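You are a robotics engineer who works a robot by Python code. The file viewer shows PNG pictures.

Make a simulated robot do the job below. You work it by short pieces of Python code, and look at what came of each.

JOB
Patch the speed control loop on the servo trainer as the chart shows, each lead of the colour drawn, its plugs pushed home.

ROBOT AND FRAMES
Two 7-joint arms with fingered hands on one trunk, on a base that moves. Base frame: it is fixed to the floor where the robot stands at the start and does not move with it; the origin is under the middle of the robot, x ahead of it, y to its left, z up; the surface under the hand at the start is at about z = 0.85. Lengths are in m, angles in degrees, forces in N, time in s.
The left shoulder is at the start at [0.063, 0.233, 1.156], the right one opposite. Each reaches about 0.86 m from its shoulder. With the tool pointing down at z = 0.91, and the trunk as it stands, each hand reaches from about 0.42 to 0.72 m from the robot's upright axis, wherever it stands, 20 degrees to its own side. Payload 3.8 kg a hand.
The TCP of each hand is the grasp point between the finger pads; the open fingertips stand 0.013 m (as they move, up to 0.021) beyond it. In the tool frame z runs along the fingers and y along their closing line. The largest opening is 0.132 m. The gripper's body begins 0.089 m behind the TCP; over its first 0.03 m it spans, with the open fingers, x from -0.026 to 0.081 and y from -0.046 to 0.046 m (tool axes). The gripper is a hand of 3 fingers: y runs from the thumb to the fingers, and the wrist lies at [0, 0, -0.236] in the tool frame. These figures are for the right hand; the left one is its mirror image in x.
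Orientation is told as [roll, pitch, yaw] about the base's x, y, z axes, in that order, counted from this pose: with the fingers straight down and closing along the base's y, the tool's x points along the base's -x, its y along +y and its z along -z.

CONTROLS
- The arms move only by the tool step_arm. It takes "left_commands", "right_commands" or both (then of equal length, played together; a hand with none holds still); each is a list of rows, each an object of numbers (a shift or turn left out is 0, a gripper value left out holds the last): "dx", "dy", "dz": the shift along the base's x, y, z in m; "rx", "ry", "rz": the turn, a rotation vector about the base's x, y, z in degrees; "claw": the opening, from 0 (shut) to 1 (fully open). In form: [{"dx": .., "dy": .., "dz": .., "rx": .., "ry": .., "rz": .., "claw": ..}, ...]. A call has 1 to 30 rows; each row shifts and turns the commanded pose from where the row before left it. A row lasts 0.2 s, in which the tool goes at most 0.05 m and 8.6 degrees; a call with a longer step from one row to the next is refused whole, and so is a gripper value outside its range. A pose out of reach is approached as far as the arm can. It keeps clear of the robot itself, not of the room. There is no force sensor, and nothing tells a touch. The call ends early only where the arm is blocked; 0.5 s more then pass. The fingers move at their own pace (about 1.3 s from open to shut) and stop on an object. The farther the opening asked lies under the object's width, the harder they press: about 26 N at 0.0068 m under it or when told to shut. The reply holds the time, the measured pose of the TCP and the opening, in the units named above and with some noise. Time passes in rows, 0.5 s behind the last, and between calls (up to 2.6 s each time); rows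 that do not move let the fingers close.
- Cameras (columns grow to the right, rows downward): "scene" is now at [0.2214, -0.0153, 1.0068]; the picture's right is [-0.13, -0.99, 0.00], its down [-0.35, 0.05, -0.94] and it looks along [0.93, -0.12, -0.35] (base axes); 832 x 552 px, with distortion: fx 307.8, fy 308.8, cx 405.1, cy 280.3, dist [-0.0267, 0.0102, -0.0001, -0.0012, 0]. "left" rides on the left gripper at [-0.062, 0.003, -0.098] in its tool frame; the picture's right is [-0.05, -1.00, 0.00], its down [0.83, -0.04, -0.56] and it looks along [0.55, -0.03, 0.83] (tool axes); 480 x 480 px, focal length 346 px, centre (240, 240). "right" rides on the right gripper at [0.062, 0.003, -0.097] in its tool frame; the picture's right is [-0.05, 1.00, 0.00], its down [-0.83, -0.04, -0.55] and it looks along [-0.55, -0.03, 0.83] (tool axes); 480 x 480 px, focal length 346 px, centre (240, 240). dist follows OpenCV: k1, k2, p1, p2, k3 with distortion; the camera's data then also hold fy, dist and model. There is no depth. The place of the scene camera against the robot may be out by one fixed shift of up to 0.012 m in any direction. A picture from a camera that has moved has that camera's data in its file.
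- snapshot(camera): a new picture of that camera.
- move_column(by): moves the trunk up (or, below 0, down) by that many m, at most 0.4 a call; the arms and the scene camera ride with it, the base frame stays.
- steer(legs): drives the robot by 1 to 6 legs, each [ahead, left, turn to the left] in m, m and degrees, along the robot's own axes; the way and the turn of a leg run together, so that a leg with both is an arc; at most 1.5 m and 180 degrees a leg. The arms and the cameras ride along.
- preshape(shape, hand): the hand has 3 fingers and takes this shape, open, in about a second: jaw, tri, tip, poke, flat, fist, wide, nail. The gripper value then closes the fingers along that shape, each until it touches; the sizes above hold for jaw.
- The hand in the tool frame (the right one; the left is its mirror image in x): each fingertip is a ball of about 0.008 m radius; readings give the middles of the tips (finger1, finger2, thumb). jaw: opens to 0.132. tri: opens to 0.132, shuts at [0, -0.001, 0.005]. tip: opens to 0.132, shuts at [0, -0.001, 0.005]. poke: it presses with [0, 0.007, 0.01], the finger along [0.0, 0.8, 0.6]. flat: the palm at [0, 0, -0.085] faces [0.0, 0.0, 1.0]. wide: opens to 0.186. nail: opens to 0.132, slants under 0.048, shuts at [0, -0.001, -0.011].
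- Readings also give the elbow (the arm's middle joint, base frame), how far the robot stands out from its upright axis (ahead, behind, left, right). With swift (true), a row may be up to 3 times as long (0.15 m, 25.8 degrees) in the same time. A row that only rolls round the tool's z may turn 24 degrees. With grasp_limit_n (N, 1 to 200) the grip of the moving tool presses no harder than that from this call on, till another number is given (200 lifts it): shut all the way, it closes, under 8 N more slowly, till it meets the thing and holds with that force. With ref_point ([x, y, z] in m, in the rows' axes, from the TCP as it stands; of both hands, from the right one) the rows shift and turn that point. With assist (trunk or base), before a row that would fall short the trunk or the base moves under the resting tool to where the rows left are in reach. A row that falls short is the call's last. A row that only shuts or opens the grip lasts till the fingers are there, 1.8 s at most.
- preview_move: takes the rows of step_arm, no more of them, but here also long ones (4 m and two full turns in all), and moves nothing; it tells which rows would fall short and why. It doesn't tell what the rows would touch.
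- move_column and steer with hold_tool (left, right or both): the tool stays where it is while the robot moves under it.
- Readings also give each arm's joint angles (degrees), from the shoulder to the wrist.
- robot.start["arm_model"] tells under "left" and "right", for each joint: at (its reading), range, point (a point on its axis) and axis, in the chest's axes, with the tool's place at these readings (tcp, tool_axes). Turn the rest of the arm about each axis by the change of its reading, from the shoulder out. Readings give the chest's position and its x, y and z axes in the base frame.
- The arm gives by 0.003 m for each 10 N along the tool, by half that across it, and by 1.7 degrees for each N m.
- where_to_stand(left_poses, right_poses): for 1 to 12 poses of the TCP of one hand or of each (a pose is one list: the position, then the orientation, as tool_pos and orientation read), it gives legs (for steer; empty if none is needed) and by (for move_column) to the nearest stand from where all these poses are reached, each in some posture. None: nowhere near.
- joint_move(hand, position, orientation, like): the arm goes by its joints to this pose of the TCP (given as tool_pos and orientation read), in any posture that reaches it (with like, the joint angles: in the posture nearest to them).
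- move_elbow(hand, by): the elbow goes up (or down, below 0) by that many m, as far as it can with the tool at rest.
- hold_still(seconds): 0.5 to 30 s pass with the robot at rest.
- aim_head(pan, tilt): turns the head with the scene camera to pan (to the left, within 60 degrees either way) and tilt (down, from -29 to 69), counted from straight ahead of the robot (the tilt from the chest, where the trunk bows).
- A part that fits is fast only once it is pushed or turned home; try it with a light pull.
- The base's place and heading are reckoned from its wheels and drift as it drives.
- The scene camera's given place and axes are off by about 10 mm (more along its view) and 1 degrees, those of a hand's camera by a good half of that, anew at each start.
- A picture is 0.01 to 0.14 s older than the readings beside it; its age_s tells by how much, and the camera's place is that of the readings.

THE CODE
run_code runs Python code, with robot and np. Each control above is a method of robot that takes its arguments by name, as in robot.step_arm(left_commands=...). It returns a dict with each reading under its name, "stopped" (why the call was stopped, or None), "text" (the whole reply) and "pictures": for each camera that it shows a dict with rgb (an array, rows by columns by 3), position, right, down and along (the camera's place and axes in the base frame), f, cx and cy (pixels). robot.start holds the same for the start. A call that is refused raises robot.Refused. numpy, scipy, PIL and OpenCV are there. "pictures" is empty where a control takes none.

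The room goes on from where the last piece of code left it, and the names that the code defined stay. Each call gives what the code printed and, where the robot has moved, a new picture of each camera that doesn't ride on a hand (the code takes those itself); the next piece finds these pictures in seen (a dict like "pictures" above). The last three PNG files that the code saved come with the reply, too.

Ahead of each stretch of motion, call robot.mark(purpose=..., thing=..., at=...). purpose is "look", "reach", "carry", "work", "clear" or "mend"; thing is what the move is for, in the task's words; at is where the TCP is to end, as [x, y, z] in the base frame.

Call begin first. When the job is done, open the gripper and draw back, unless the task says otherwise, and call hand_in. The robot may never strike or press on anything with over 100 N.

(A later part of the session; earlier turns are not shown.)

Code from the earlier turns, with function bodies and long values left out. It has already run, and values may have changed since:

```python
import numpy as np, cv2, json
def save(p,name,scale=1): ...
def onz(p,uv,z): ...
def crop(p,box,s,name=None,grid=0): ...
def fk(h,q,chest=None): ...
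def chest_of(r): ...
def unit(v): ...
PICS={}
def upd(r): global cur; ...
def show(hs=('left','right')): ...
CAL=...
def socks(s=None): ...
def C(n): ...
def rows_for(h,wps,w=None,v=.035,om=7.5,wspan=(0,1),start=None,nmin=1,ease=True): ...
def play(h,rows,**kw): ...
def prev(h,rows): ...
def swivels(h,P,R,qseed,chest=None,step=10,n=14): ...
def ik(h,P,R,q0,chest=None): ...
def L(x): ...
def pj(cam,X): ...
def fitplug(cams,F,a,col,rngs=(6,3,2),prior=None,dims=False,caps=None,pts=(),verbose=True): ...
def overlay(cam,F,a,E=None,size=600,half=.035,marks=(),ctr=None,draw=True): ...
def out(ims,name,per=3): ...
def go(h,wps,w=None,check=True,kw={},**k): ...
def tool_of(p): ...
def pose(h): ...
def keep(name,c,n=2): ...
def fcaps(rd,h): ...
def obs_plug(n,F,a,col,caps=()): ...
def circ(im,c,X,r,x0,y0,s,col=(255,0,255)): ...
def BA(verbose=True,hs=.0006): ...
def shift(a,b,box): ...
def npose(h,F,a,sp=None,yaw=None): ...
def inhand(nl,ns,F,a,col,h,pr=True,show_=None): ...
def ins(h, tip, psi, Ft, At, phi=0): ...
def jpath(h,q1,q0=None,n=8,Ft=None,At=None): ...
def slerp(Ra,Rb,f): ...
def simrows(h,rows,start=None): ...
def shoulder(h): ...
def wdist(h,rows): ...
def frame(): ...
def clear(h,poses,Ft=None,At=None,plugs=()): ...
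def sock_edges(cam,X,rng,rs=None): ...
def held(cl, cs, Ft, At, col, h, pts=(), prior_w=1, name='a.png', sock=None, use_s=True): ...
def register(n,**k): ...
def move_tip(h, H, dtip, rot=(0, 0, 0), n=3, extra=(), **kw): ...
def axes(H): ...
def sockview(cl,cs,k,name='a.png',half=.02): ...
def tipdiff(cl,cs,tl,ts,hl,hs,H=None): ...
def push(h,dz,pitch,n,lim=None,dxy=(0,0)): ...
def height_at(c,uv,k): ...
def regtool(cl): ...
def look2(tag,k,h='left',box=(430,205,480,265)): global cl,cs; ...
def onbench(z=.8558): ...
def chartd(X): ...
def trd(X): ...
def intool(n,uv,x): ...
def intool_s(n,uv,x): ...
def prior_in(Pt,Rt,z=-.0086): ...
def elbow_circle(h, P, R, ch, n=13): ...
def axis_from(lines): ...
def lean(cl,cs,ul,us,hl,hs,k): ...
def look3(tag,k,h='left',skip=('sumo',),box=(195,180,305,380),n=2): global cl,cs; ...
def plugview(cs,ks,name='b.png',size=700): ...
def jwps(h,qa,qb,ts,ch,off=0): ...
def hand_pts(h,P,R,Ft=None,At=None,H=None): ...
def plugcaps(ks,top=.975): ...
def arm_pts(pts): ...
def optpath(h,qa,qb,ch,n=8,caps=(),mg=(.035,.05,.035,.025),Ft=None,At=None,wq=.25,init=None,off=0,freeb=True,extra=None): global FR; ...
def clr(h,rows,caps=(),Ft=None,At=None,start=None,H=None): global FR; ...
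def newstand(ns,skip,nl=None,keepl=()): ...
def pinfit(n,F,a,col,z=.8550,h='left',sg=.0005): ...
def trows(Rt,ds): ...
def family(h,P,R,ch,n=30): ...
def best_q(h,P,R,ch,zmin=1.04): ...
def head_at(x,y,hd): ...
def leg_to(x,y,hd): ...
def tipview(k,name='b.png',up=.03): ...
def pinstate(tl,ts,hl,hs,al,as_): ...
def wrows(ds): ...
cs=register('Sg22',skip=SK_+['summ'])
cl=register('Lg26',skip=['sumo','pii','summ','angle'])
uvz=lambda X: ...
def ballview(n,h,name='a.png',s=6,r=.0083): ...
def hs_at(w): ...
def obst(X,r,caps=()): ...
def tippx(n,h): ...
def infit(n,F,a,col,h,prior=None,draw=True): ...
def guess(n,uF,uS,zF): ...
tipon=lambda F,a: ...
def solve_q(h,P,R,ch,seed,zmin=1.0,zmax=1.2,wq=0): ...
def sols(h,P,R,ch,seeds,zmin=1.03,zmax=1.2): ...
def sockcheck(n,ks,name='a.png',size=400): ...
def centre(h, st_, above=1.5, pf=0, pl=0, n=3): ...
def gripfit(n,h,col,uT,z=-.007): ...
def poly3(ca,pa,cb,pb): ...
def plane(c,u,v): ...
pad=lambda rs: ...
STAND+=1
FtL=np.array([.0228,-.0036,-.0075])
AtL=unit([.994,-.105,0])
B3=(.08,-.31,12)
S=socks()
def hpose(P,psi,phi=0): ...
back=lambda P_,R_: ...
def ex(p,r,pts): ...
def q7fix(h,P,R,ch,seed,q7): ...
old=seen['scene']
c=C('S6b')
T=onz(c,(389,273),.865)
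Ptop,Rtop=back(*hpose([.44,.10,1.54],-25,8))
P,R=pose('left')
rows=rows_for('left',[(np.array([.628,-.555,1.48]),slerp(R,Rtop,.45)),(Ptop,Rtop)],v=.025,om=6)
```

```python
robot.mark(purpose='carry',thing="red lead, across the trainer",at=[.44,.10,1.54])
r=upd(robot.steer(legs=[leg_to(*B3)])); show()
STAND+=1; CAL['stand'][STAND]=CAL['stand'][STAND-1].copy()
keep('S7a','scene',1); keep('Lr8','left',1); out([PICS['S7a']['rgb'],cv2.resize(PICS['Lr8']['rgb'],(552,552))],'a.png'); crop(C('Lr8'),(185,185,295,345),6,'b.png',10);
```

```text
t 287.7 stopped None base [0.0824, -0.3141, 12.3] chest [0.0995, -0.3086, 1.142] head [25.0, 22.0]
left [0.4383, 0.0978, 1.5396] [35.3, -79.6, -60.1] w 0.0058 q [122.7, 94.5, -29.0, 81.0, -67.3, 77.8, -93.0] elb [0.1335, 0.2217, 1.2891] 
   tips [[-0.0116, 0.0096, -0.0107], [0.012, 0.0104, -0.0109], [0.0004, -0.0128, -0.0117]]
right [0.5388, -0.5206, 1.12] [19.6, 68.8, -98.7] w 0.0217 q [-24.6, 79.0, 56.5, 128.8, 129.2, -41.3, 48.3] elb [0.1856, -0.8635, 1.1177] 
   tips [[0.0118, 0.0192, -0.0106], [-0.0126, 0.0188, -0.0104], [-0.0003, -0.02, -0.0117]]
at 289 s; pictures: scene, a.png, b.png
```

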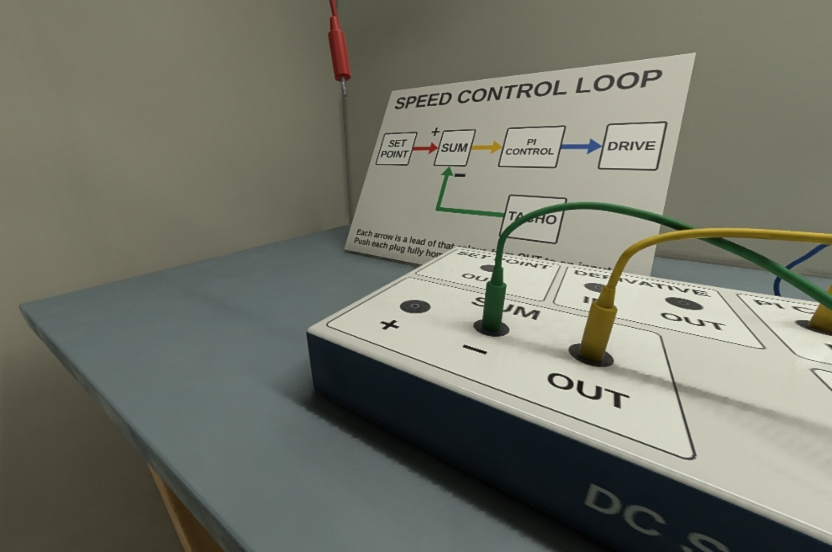

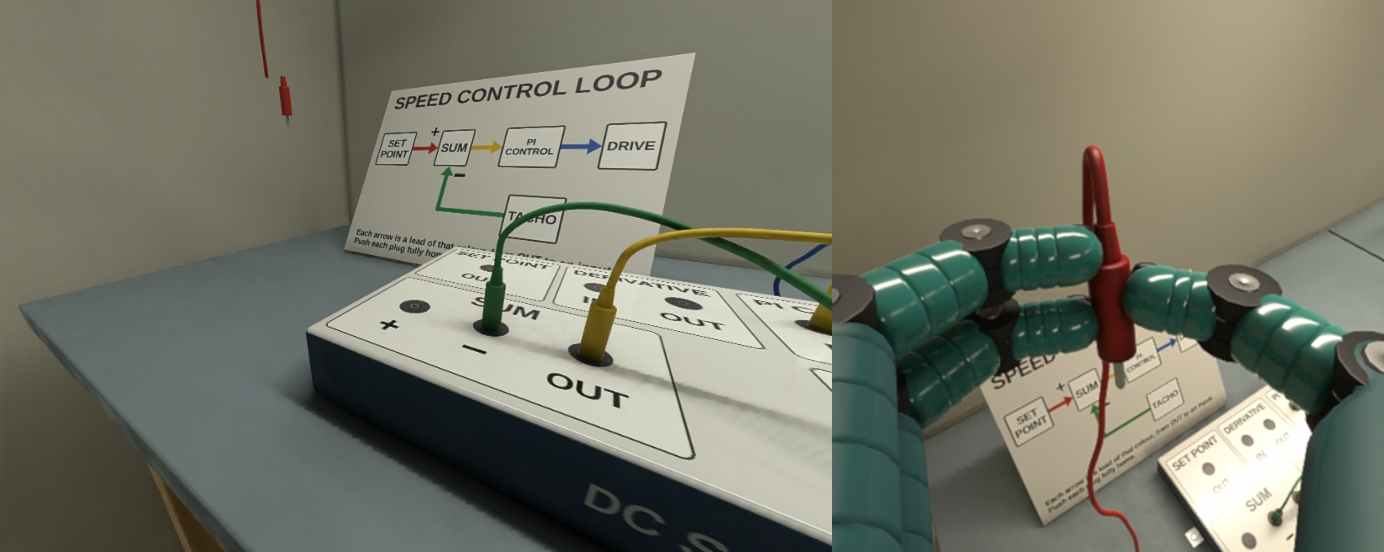

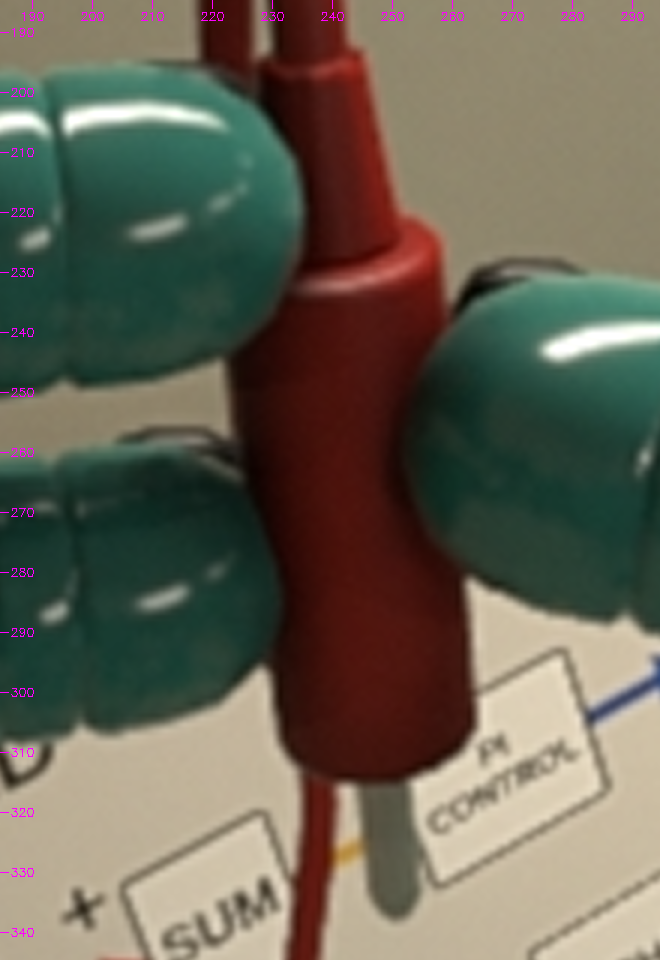

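```python
W1=[hpose([.447,.155,1.44],-26,8),hpose([.45,.175,1.355],-27,8)]
W2=[hpose([.455,.11,1.29],-30,8),hpose([.465,.045,1.20],-35,8)]
rows=rows_for('left',W1,v=.022,om=6); rows2=rows_for('left',W2,v=.022,om=6,start=W1[-1]); prev('left',rows+rows2)
robot.mark(purpose='carry',thing="red lead's free end onto the bench",at=[.465,.045,1.20])
r=play('left',rows); show(['left'])
keep('S7b','scene',1); save(PICS['S7b'],'a.png')
```

```text
22 rows: every row is in reach
left fingertips at the last pose, as now bent (base frame): [[0.462, 0.056, 1.217], [0.461, 0.06, 1.193], [0.447, 0.04, 1.203]]
t 295.5 stopped None base [0.0823, -0.314, 12.3] chest [0.0996, -0.3089, 1.142] head [25.0, 22.0]
left [0.4502, 0.1741, 1.3555] [36.8, -80.1, -64.2] w 0.005 q [99.7, 127.2, -60.2, 99.4, -12.3, 46.3, -144.6] elb [-0.0228, 0.2113, 1.2682] 
   tips [[-0.0116, 0.0096, -0.0107], [0.0128, 0.0084, -0.0115], [0.0004, -0.0128, -0.0117]]
at 296 s; pictures: scene, a.png
```

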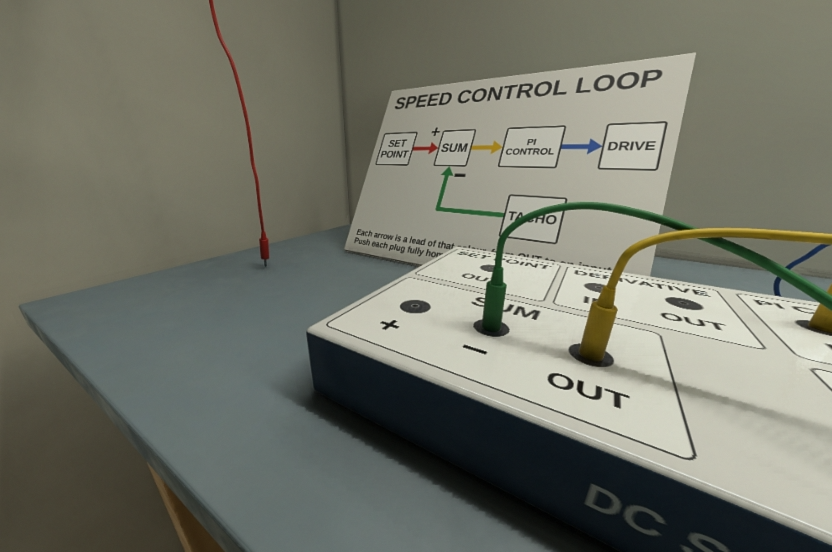

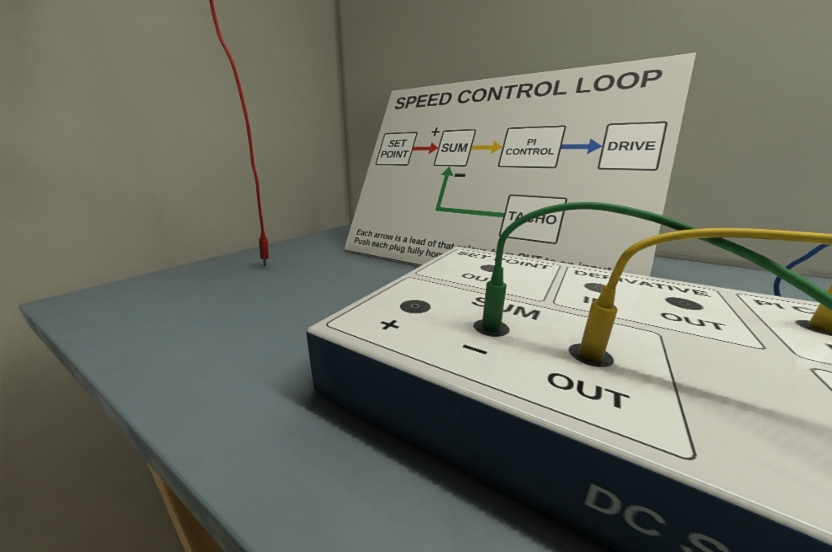

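```python
keep('S7c','scene',1); keep('Lr9','left',1); c=C('S7c')
out([crop(c,(225,200,305,300),8,None,10),crop(C('Lr9'),(185,185,295,345),5,None,10)],'a.png')
print(onz(c,(265,267.5),.85))
W3=[hpose([.53,-.07,1.0],-49,4),ins('left',S['setp']+[0,0,.018],-52,FtL,AtL,2)]
allr=rows_for('left',W2+W3,v=.025,om=6); prev('left',allr)
ch=chest_of(cur); q=np.array(cur['left_joint angles'])
for P_,R_ in simrows('left',allr)[::3]:
    q=ik('left',P_,R_,q); print(q.round(),fk('left',q,ch)[2][3].round(2))
```

```text
[0.4917 0.2055 0.85  ]
23 rows: left hand would fall short: row 13, 14, 15, 16, 17, 18, 19, 20, 21, 22, 23 (row 13: joint 3, 7 at its end (1 is at the shoulder); short by 0.014 m and 1.0 degrees; another posture of the arm reaches the last pose; with assist the robot looks for a place from which the rows are in reach)
left fingertips at the last pose, as now bent (base frame): [[0.564, -0.106, 0.968], [0.565, -0.105, 0.944], [0.547, -0.118, 0.954]]
[ 100.  128.  -62.  102.  -11.   44. -146.] [-0.03  0.21  1.26]
[ 103.  130.  -70.  115.   -7.   35. -153.] [-0.04  0.21  1.26]
[ 107.  129.  -81.  125.   -2.   27. -164.] [-0.03  0.21  1.25]
[ 115.  125.  -97.  131.    7.   20. -182.] [-0.01  0.23  1.23]
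[ 121.  116. -116.  132.   35.   20. -221.] [0.03 0.24 1.23]
[ 110.  103. -117.  128.   60.   28. -253.] [0.11 0.24 1.23]
[ 100.   89. -115.  121.   68.   35. -266.] [0.18 0.24 1.21]
[  94.   75. -112.  112.   73.   39. -272.] [0.24 0.22 1.17]
at 296 s; pictures: scene, a.png
```

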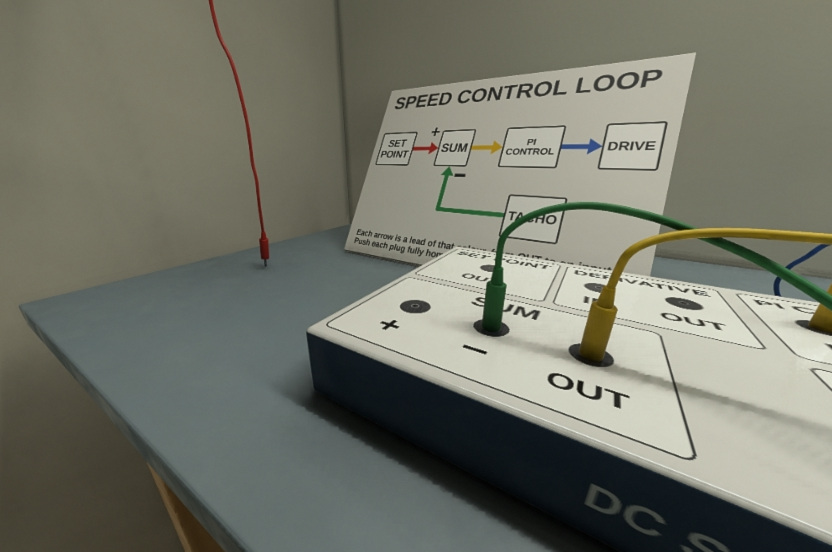

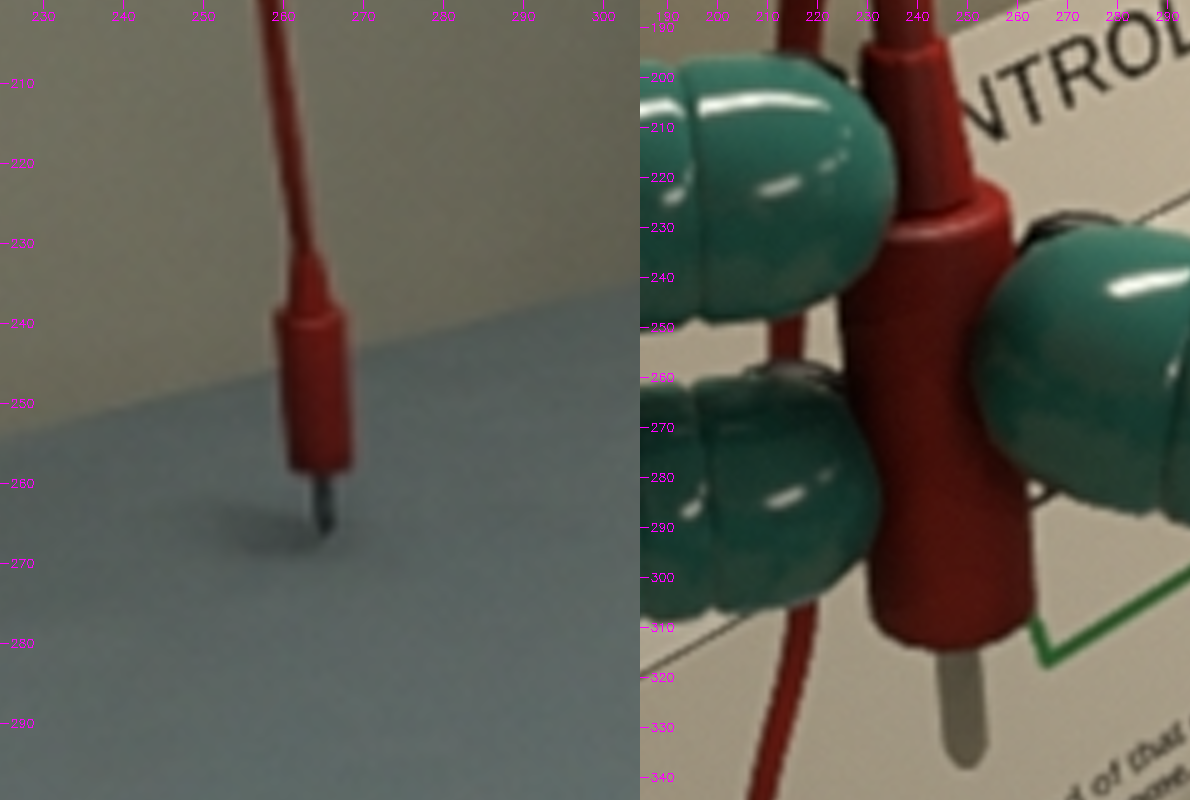

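```python
p_,r_,_=fk('left',cur['left_joint angles'],ch); swivels('left',p_,r_,cur['left_joint angles'],step=25,n=7)
```

```text
-14 [  44.  150.  -42.   97.   46.   57. -187.] [-0.008  0.112  1.392] 0.0000
  -4 [  56.  142.  -42.   97.   30.   50. -176.] [-0.026  0.145  1.357] 0.0000
   7 [  69.  136.  -44.   98.   15.   47. -165.] [-0.032  0.173  1.323] 0.0000
  16 [  83.  131.  -51.   99.    0.   46. -154.] [-0.03   0.195  1.292] 0.0000
  19 [ 100.  127.  -60.   99.  -12.   46. -145.] [-0.024  0.21   1.266] 0.0000
  21 [ 117.  125.  -72.  100.  -22.   48. -137.] [-0.015  0.222  1.244] 0.0000
  22 [ 135.  124.  -86.  100.  -31.   50. -132.] [-0.006  0.23   1.225] 0.0000
  16 [ 154.  124.  -99.  100.  -39.   53. -127.] [0.006 0.236 1.208] 0.0000
  -2 [ 172.  126. -113.  100.  -46.   56. -122.] [0.021 0.241 1.189] 0.0000
 -21 [ 191.  129. -125.   99.  -55.   61. -117.] [0.042 0.244 1.168] 0.0000
at 296 s; pictures: none, as the robot has not moved
```

```python
Pf,Rf=ins('left',S['setp']+[0,0,.018],-52,FtL,AtL,2)
def trial(ph,psis=(-30,-36,-46),v=.025):
    W=[hpose([.46,.11,1.28],psis[0],ph[0]),hpose([.475,.04,1.17],psis[1],ph[1]),hpose([.52,-.05,1.03],psis[2],ph[2]),(Pf,Rf)]
    rows=rows_for('left',W,v=v,om=6); t=robot.preview_move(left_commands=rows[:30])['text']; print(ph,psis,len(rows),t.split('\n')[0][:230])
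    q=np.array(cur['left_joint angles']); o=[]
    for P_,R_ in simrows('left',rows)[::2]: q=ik('left',P_,R_,q); o.append(q.round().astype(int).tolist())
    print('    ',o[2::3]); return W,rows
for ph in[(20,30,30),(25,40,40),(30,50,50),(25,45,25)]: trial(ph)
```

```text
(20, 30, 30) (-30, -36, -46) 23 every row is in reach
     [[92, 127, -56, 113, -22, 43, -136], [83, 119, -56, 126, -36, 33, -131], [79, 99, -64, 127, -59, 20, -124], [35, 56, -28, 110, -47, 23, -172]]
(25, 40, 40) (-30, -36, -46) 25 every row is in reach
     [[90, 124, -49, 110, -29, 49, -129], [83, 113, -46, 121, -50, 48, -114], [78, 95, -54, 125, -72, 37, -107], [38, 64, -30, 115, -59, 20, -154]]
(30, 50, 50) (-30, -36, -46) 26 every row is in reach
     [[89, 120, -44, 107, -37, 57, -121], [88, 104, -43, 118, -59, 64, -103], [82, 88, -52, 122, -78, 52, -100], [44, 71, -35, 118, -67, 19, -139]]
(25, 45, 25) (-30, -36, -46) 23 every row is in reach
     [[90, 124, -49, 109, -30, 50, -128], [84, 111, -45, 120, -53, 53, -111], [67, 100, -54, 127, -52, 17, -132], [35, 56, -28, 110, -47, 23, -172]]
at 296 s; pictures: scene
```

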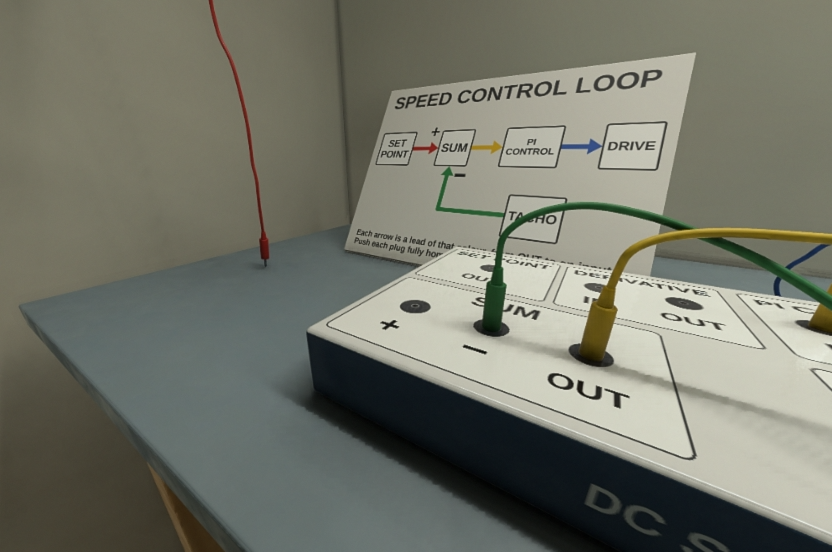

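```python
W,rows=trial((25,40,40)); sr=simrows('left',rows); k=[i for i,(p,_) in enumerate(sr) if p[2]<1.075][0]+1
robot.mark(purpose='carry',thing="red lead's first plug to SET POINT OUT",at=L(Pf))
r=play('left',rows[:k]); show(['left'])
keep('Lr10','left',1); out([cv2.resize(PICS['Lr10']['rgb'],(800,800)),crop(C('Lr10'),(185,185,295,345),5,None,10)],'a.png')
```

```text
(25, 40, 40) (-30, -36, -46) 25 every row is in reach
     [[90, 124, -49, 110, -29, 49, -129], [83, 113, -46, 121, -50, 48, -114], [78, 95, -54, 125, -72, 37, -107], [38, 64, -30, 115, -59, 20, -154]]
t 300.6 stopped None base [0.0823, -0.314, 12.3] chest [0.101, -0.3098, 1.1399] head [25.0, 22.0]
left [0.5086, -0.0341, 1.0563] [6.7, -49.5, -52.8] w 0.0051 q [77.4, 98.6, -50.3, 126.0, -68.1, 39.0, -106.9] elb [0.1241, 0.2485, 1.212] 
   tips [[-0.0116, 0.0096, -0.0107], [0.0123, 0.0102, -0.0118], [-0.0001, -0.0129, -0.0128]]
at 301 s; pictures: scene, a.png
```

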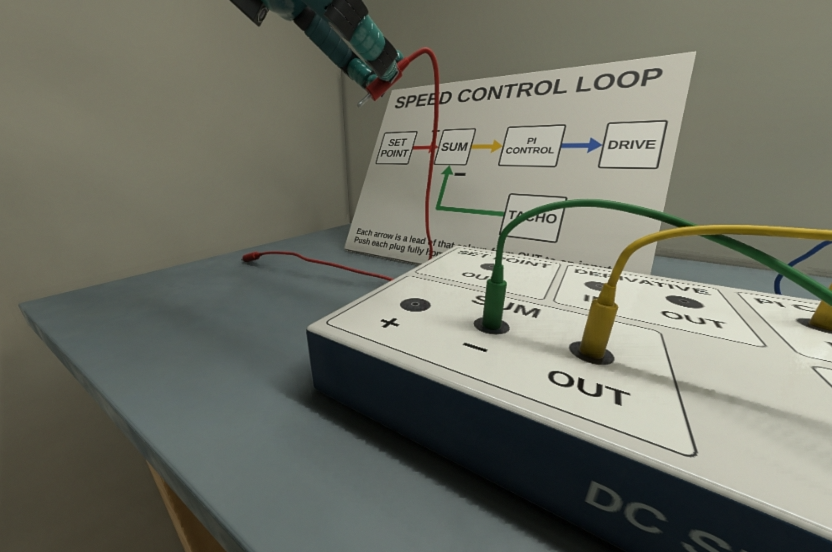

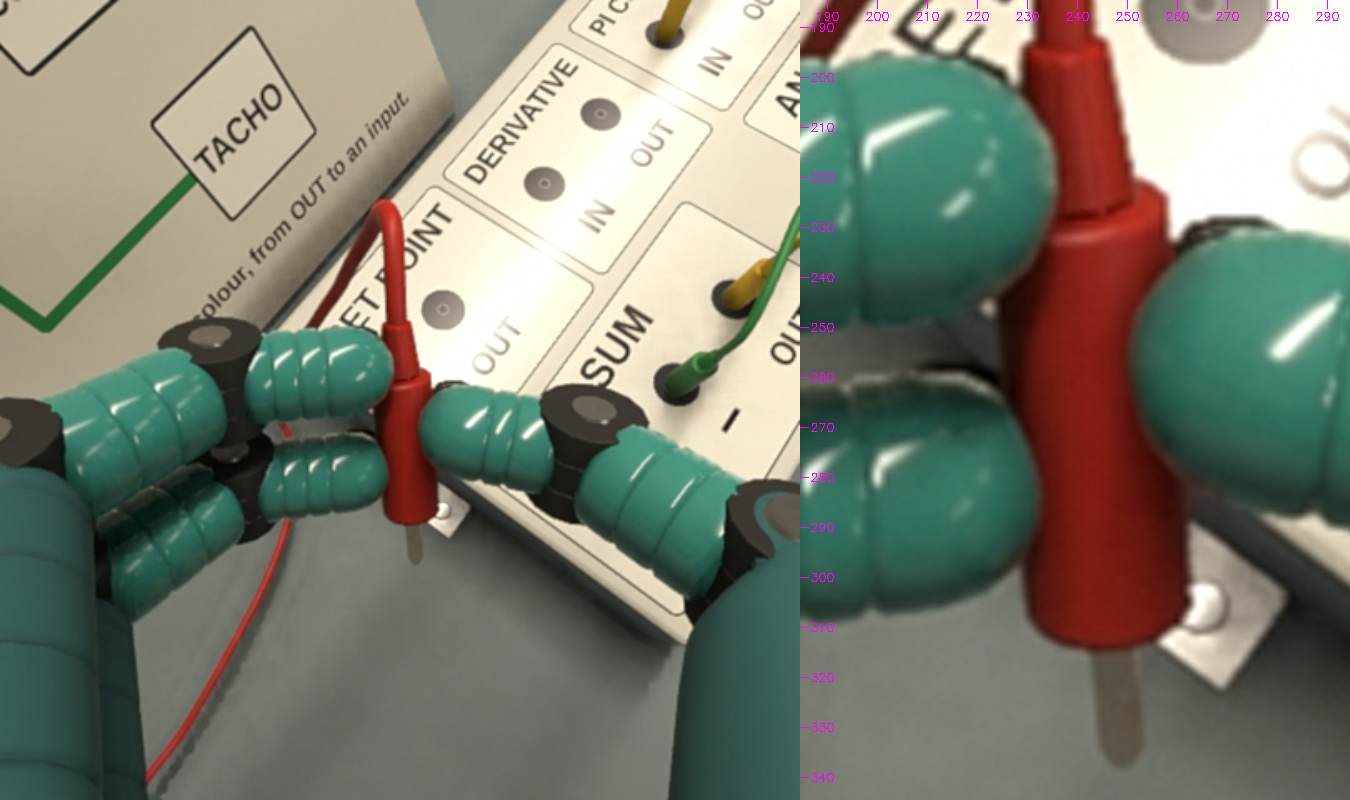

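```python
r=upd(robot.aim_head(pan=3,tilt=22))
keep('S7d','scene',3); keep('Lr11','left',2)
newstand('S7d',['summ','sumo','pii','angle','pio','drive','tacho','deri'],'Lr11',['setp','deri','dero'])
S=socks(); print({k:S[k].round(4) for k in('setp','sump')}, C('S7d')['position'])
out(sockcheck('S7d',['setp','sump','dero'])+sockcheck('Lr11',['setp','deri','dero']),'a.png')
c=C('Lr11'); Pt,Rt=tool_of(PICS['Lr11'])
F0=Pt+Rt@np.array([.0215,-.004,-.010]); a0=Rt@unit([.98,-.11,-.15])
F,a,E=fitplug([c],F0,a0,'red',caps=[fcaps(PICS['Lr11']['rd'],'left')],rngs=(3,2),pts=[(c,.012,np.array([248.6,333.8]),.5),(c,-.04,np.array([237,193.5]),.8)],prior=lambda F,a:np.array([((Rt.T@(F-a*.022-Pt))[2]+.0065)/.001]))
print((Rt.T@(F-Pt)*1e3).round(1),(Rt.T@a).round(3)); out([overlay(c,F,a,size=700,half=.03)],'b.png')
```

```text
S7d sump [235.81 317.51] d 2.4 a 0.95
S7d setp [332.36 265.42] d 1.1 a 0.90
S7d deri [425.41 271.26] d 1.8 a 0.92
S7d dero [486.85 275.15] d 2.3 a 0.95
Lr11 setp [265.22 185.34] d 3.9 a 0.97
Lr11 deri [326.08 109.84] d 3.3 a 0.96
Lr11 dero [359.84  67.98] d 2.9 a 0.98
stands {0: array([0., 0., 0.]), 1: array([ 2.4, -0.8,  0.6]), 2: array([ 1.9, -1.8, -0.6]), 3: array([ 2.4, -3.5, -3.4]), 4: array([1.9, 1.2, 1.7]), 5: array([ 2.5, -2.1, -0.5]), 7: array([ 4.7,  0.2, -3. ])}
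{'setp': array([ 0.5603, -0.1091,  0.8986]), 'sump': array([ 0.4454, -0.0999,  0.8986])} [ 0.3026 -0.257   0.9959]
F [ 0.492  -0.0167  1.0448] a [-0.5825  0.5402 -0.6073] dims [0.03   0.0058] n [18] rms 0.62 sd mm [0.08 0.08 0.59] deg [0.7 0.8]
[ 23.7  -3.4 -10.2] [ 0.97  -0.115 -0.214]
at 304 s; pictures: scene, a.png, b.png
```

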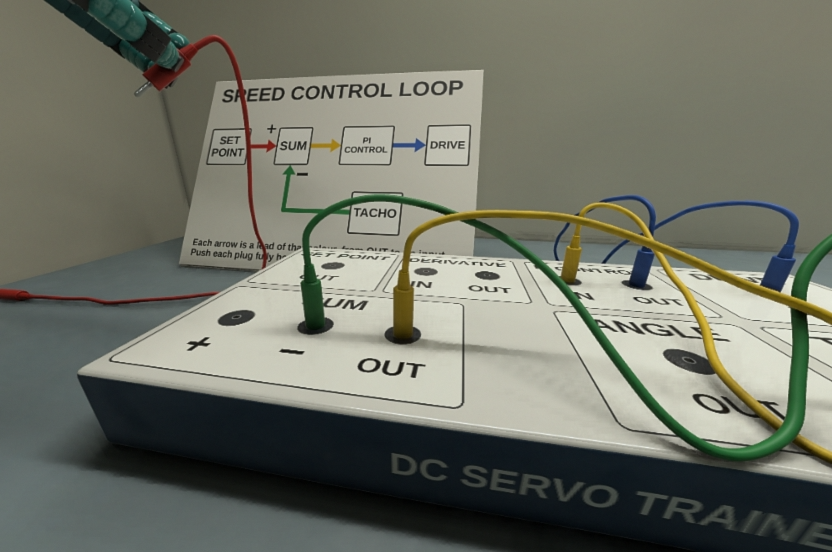

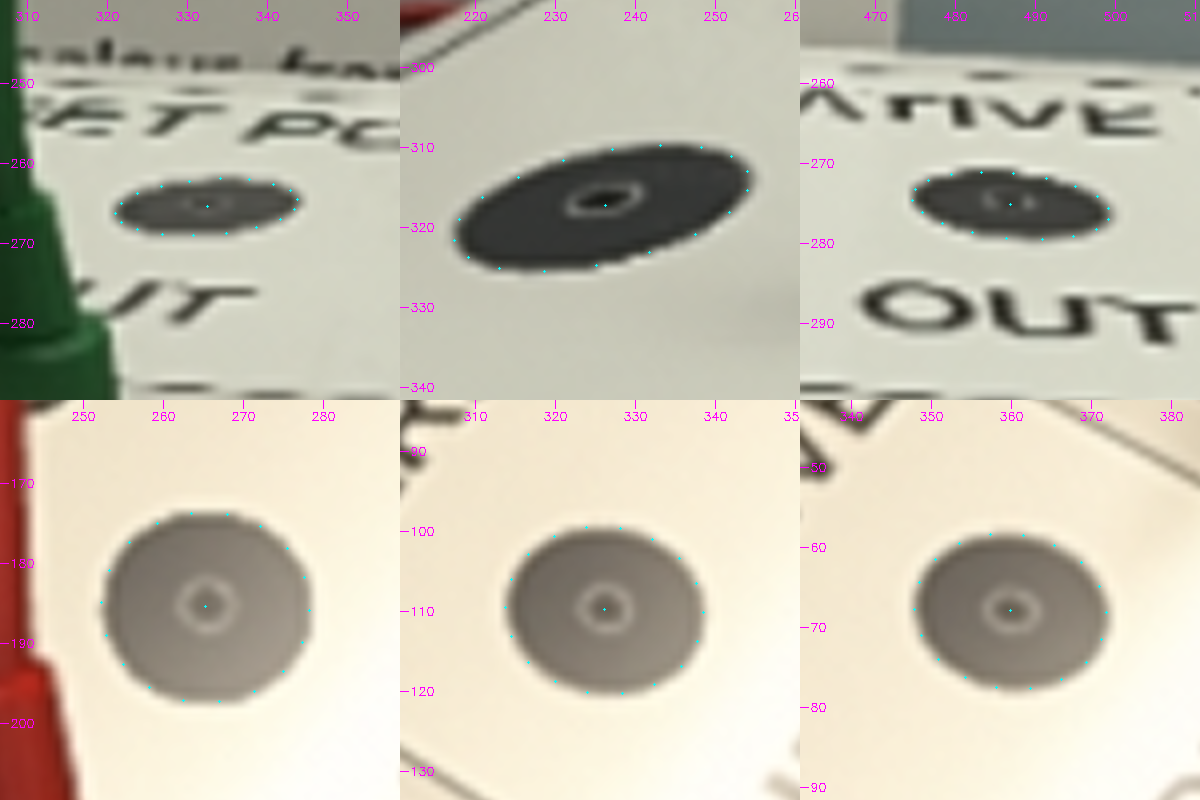

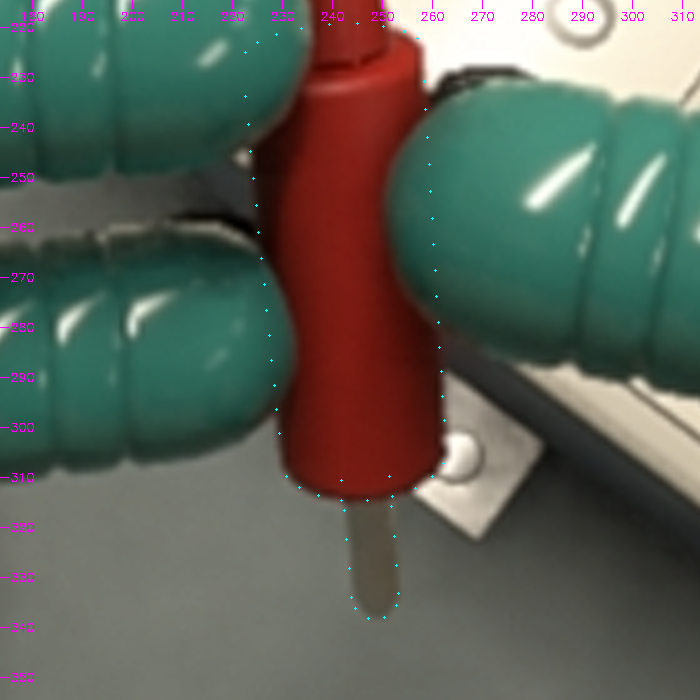

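```python
FtL=np.array([.0237,-.0034,-.0102]); AtL=unit([.97,-.115,-.214]); ch=chest_of(cur); FR=frame()
for psi in(-42,-46,-50):
  for z,ph in((.018,10),(-.003,10)):
    P_,R_=ins('left',S['setp']+[0,0,z],psi,FtL,AtL,ph); o=[]
    for q7 in(-168,-155):
        q,e,cb=q7fix('left',P_,R_,ch,[30,45,-10,105,-50,35,-160],q7); o.append('%s %s bench %.3f'%(q.round().astype(int),e.round(2),cb))
    print(psi,z,'pitch %.1f'%np.degrees(-R_[2,2]),' | '.join(o),obst(*hand_pts('left',P_,R_,H=hs_at(.006))).min(1)[:3].round(3))
P,R=pose('left')
for psi in(-42,-46,-50):
    Pf,Rf=ins('left',S['setp']+[0,0,.018],psi,FtL,AtL,10)
    Pm,Rm=ins('left',S['setp']+[-.02,.022,.055],psi+2,FtL,AtL,26)
    rows=rows_for('left',[(Pm,Rm),(Pf,Rf)],v=.022,om=5); print(psi,len(rows),robot.preview_move(left_commands=rows)['text'].split('\n')[0][:200])
```

```text
-42 0.018 pitch -2.4 [  31   53  -27  115  -56   10 -168] [0.13 0.18 0.93] bench 0.050 | [  28   47  -21  115  -73   16 -155] [0.12 0.16 0.91] bench 0.041 [0.022 0.057 0.097]
-42 -0.003 pitch -2.4 [  27   47  -23  112  -62   15 -168] [0.12 0.16 0.91] bench 0.028 | [  23   31   -9  112  -85   32 -155] [0.11 0.09 0.85] bench 0.015 [0.001 0.036 0.086]
-46 0.018 pitch -2.4 [  30   49  -22  112  -57   19 -168] [0.13 0.17 0.92] bench 0.042 | [  26   36  -10  112  -78   33 -155] [0.12 0.12 0.87] bench 0.022 [0.022 0.057 0.094]
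-46 -0.003 pitch -2.4 [  27   43  -18  110  -63   25 -168] [0.12 0.15 0.89] bench 0.022 | [  24   17    3  110  -90   52 -157] [0.12 0.03 0.83] bench 0.003 [0.001 0.036 0.084]
-50 0.018 pitch -2.4 [  30   46  -18  109  -58   28 -168] [0.14 0.16 0.91] bench 0.033 | [  27   15    8  109  -90   60 -155] [0.14 0.02 0.83] bench -0.002 [0.023 0.057 0.091]
-50 -0.003 pitch -2.4 [  27   39  -14  106  -64   34 -168] [0.13 0.13 0.88] bench 0.013 | [  26   13    8  107  -90   61 -159] [0.14 0.01 0.83] bench -0.008 [0.002 0.036 0.08 ]
-42 11 every row is in reach
-46 11 every row is in reach
-50 11 every row is in reach
at 304 s; pictures: scene
```

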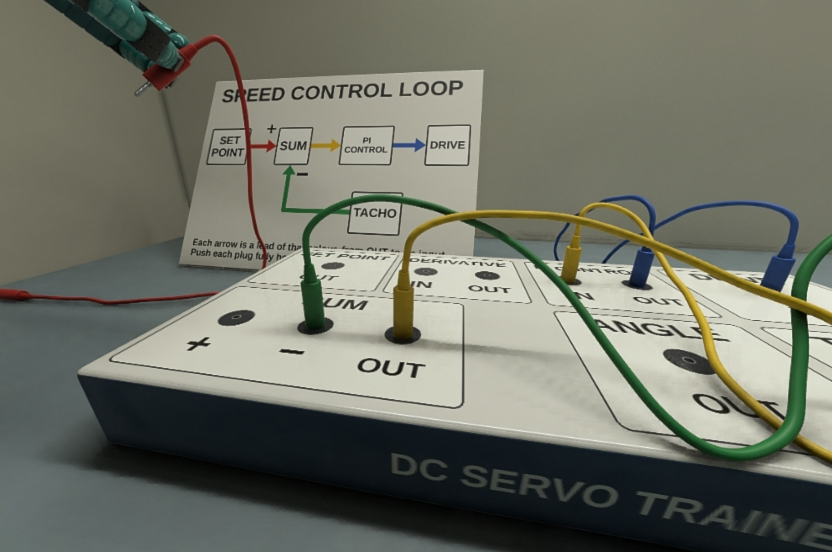

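```python
Pf,Rf=ins('left',S['setp']+[0,0,.018],-46,FtL,AtL,11.5)
Pm,Rm=ins('left',S['setp']+[-.02,.022,.055],-44,FtL,AtL,27)
robot.mark(purpose='carry',thing="red lead's first plug to SET POINT OUT",at=L(Pf))
r=go('left',[(Pm,Rm),(Pf,Rf)],v=.022,om=5)
OCC=('sumo','summ','pii','angle','tacho','pio','drive')
look3('s1','setp','left',skip=OCC,box=(190,200,300,400))
tipview('setp')
```

```text
t 306.6 stopped None base [0.0823, -0.314, 12.3] chest [0.101, -0.3098, 1.1399] head [3.0, 22.0]
left [0.5704, -0.1195, 0.9546] [97.0, -82.9, -142.5] w 0.0052 q [49.4, 68.9, -54.1, 114.3, -126.0, -14.0, -86.8] elb [0.1748, 0.225, 1.0308] 
   tips [[-0.0121, 0.0087, -0.0121], [0.0115, 0.0081, -0.0109], [-0.0001, -0.0129, -0.0128]]
err mm [0.1 0.4 0.8] deg [ 0.12 -0.16  0.18]
tool [ 0.57   -0.1172  0.9548] pitch -0.88 roll 6.94
hole px [253.2 370.1] [332.5 265. ] home shoulder px [329.9 235. ]
hole px [253.2 370.1]
hole px [332.5 265. ]
at 307 s; pictures: scene, a.png, b.png
```

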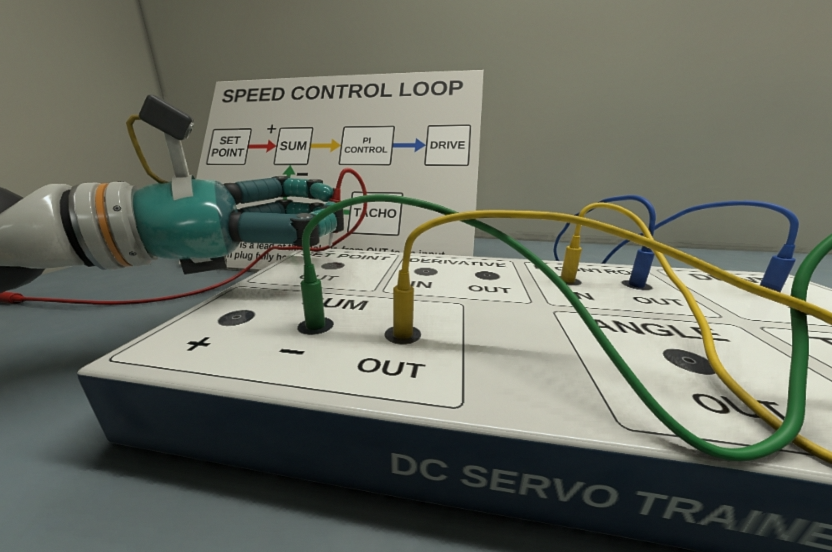

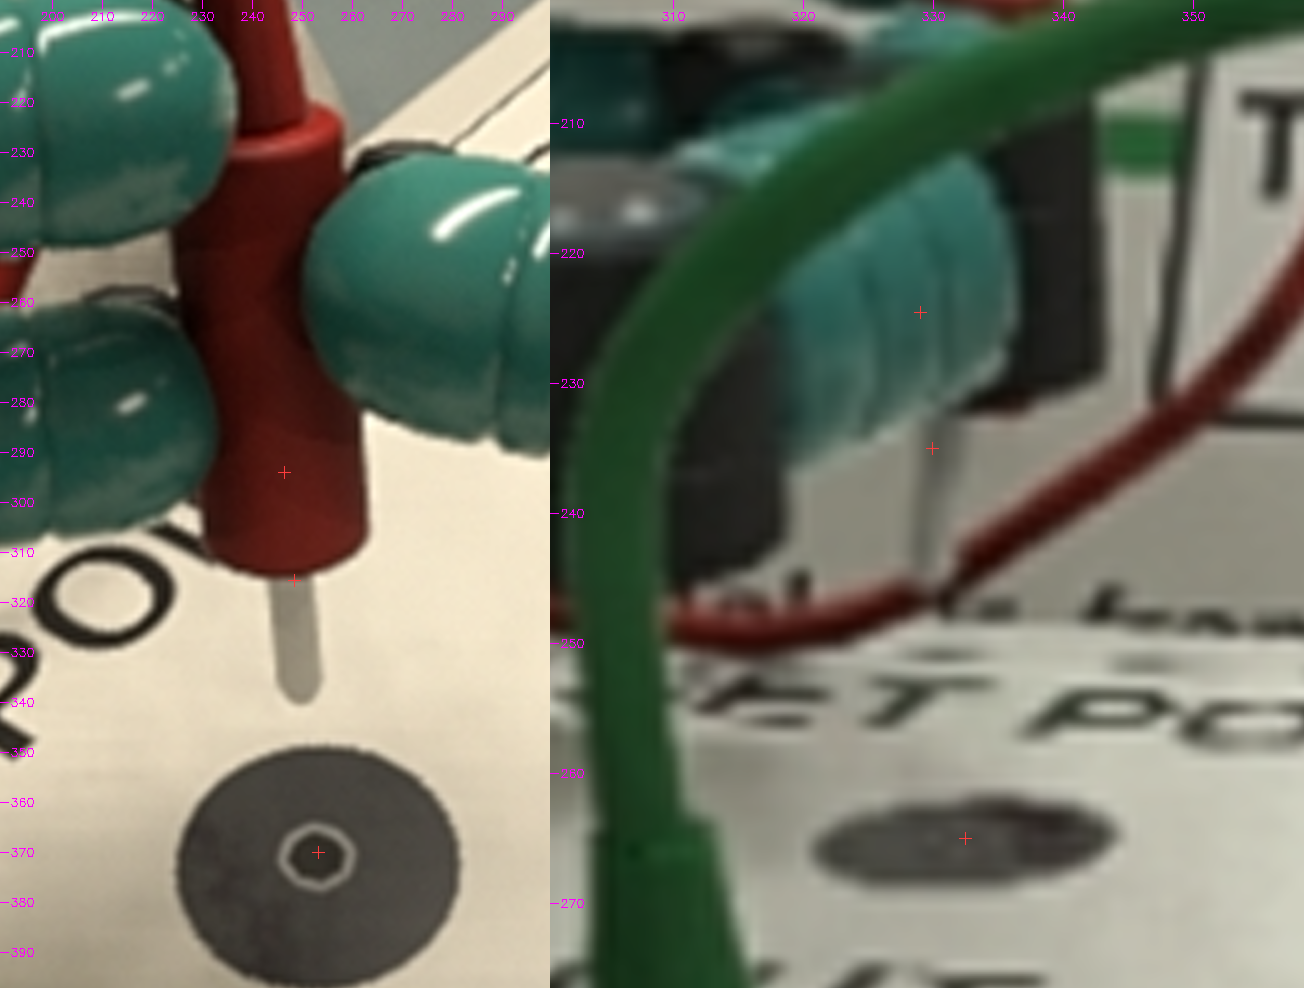

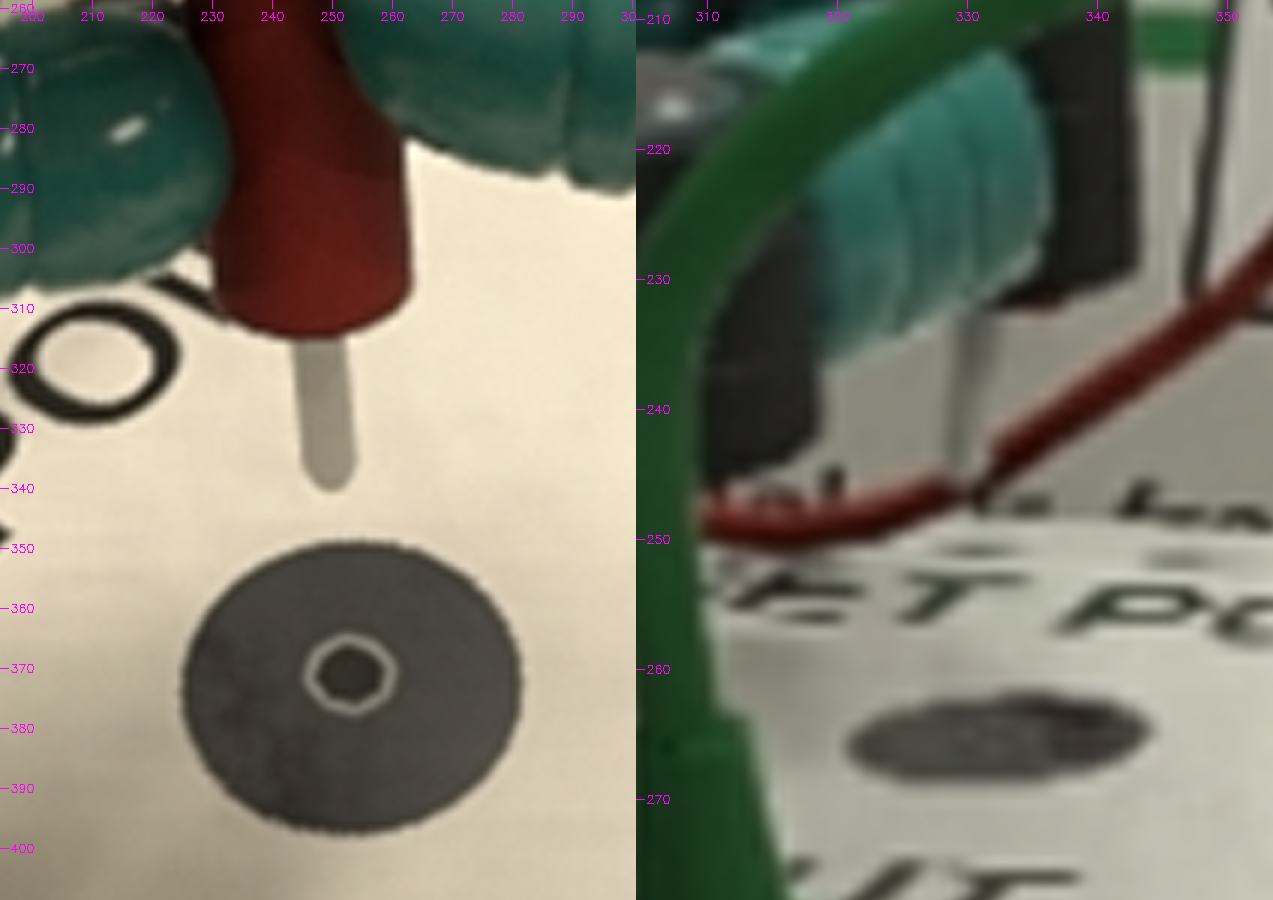

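```python
out([cv2.resize(PICS['Ls1']['rgb'],(840,840)),crop(cs,(270,155,390,275),7,None,10)],'a.png')
st_=pinstate((249.5,336),(330,244.5),(253.1,370.9),(332.5,265),(237,193.5),(337.5,190)); fw,sd=st_['fw'],st_['sd']
```

```text
tip-hole mm [-0.37  0.57 19.12] res [ 0.  0.  0. -0.] hole vs model [ 560.3 -109.   898.8]
tip: fwd -0.67 left 0.13 up 19.12 mm | pin points fwd -12.7 left -0.3 deg | hand pitch -0.9 roll 6.9
in tool: tip [ 34.6  -5.4 -13.8] a [ 0.964 -0.123 -0.235] axis at x=0 [ 0.  -1.  -5.4] F dist 23.9
at 307 s; pictures: a.png
```

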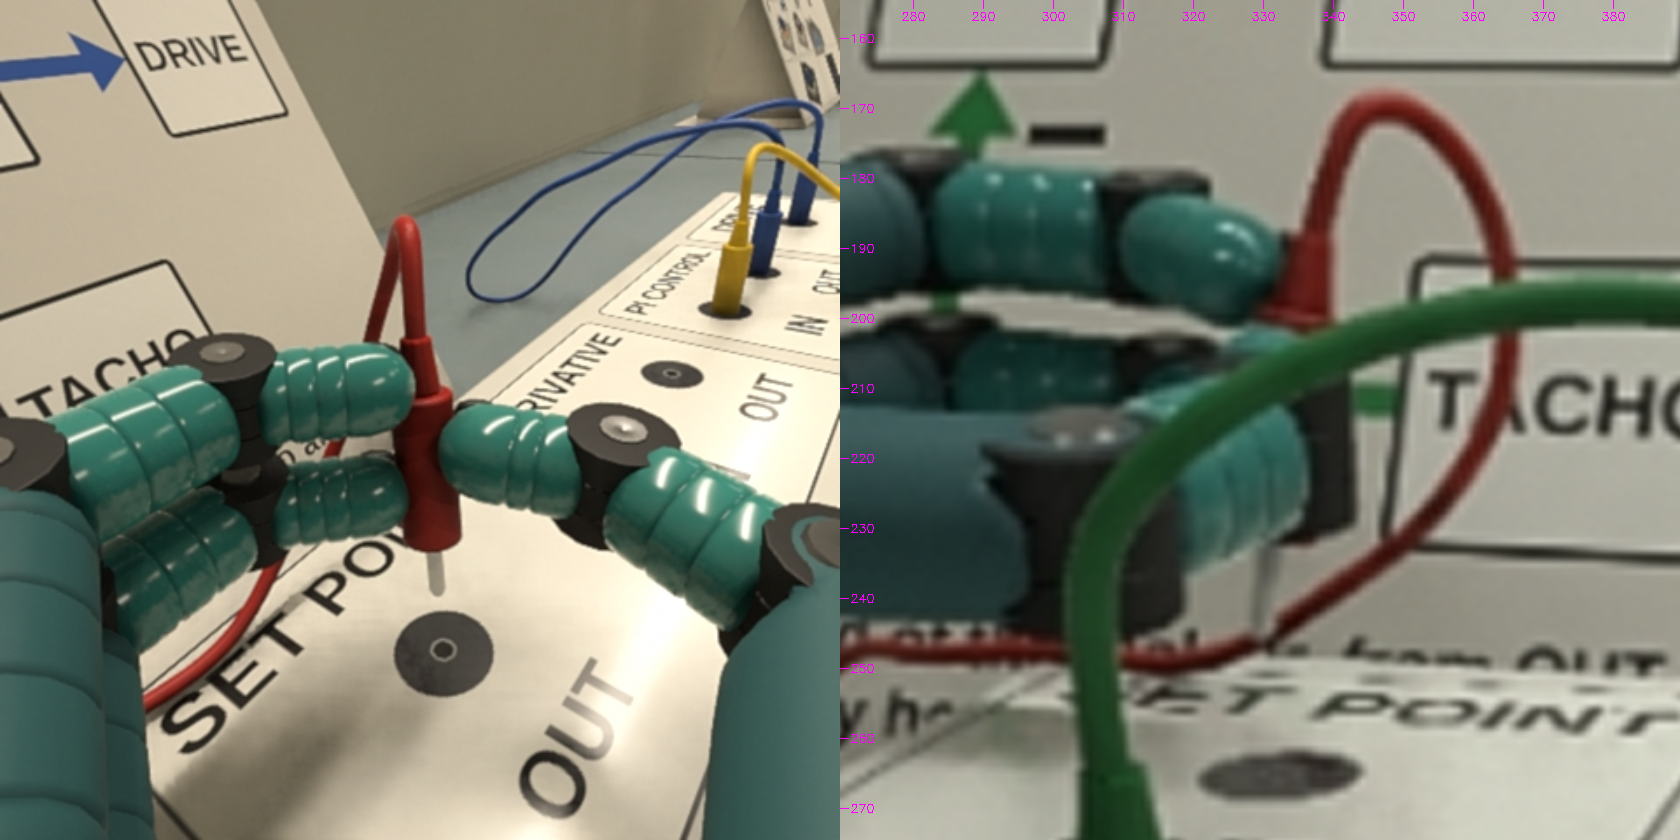

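```python
for u in[(154,331),(131,366),(86,403)]:
    X=onz(cl,u,.9006); print(X.round(3),(st_['R'].T@(X-st_['P'])*1e3).round(1))
robot.mark(purpose='carry',thing="red lead's first plug into SET POINT OUT",at=L(st_['P']-st_['d']))
st2=dict(st_); st2['d']=st_['d']-fw*.0004
centre('left',st2,1.8,.8,0)
look3('s2','setp','left',skip=OCC,box=(190,200,300,400))
tipview('setp',up=.015); save(PICS['Ls2'],'c.png',2)
```

```text
[ 0.607 -0.095  0.901] [59.1 35.6  8.9]
[ 0.599 -0.077  0.901] [59.5 41.4 -9.4]
[ 0.597 -0.057  0.901] [ 60.8  54.3 -24.7]
pin after [-0.148  0.144 -0.978]
t 307.7 stopped None base [0.0823, -0.314, 12.3] chest [0.101, -0.3098, 1.1399] head [3.0, 22.0]
left [0.5697, -0.1206, 0.9387] [104.4, -83.0, -150.1] w 0.0052 q [49.0, 67.3, -56.2, 111.7, -127.7, -17.3, -86.9] elb [0.1784, 0.2206, 1.0206] 
   tips [[-0.0121, 0.0087, -0.0121], [0.0115, 0.0081, -0.0109], [-0.0001, -0.0129, -0.0128]]
tool [ 0.5702 -0.1177  0.9372] pitch -1.79 roll 6.85
hole px [249.8 342. ] [332.4 265. ] home shoulder px [329.9 235. ]
hole px [249.8 342. ]
hole px [332.4 265. ]
at 308 s; pictures: scene, a.png, b.png, c.png
```

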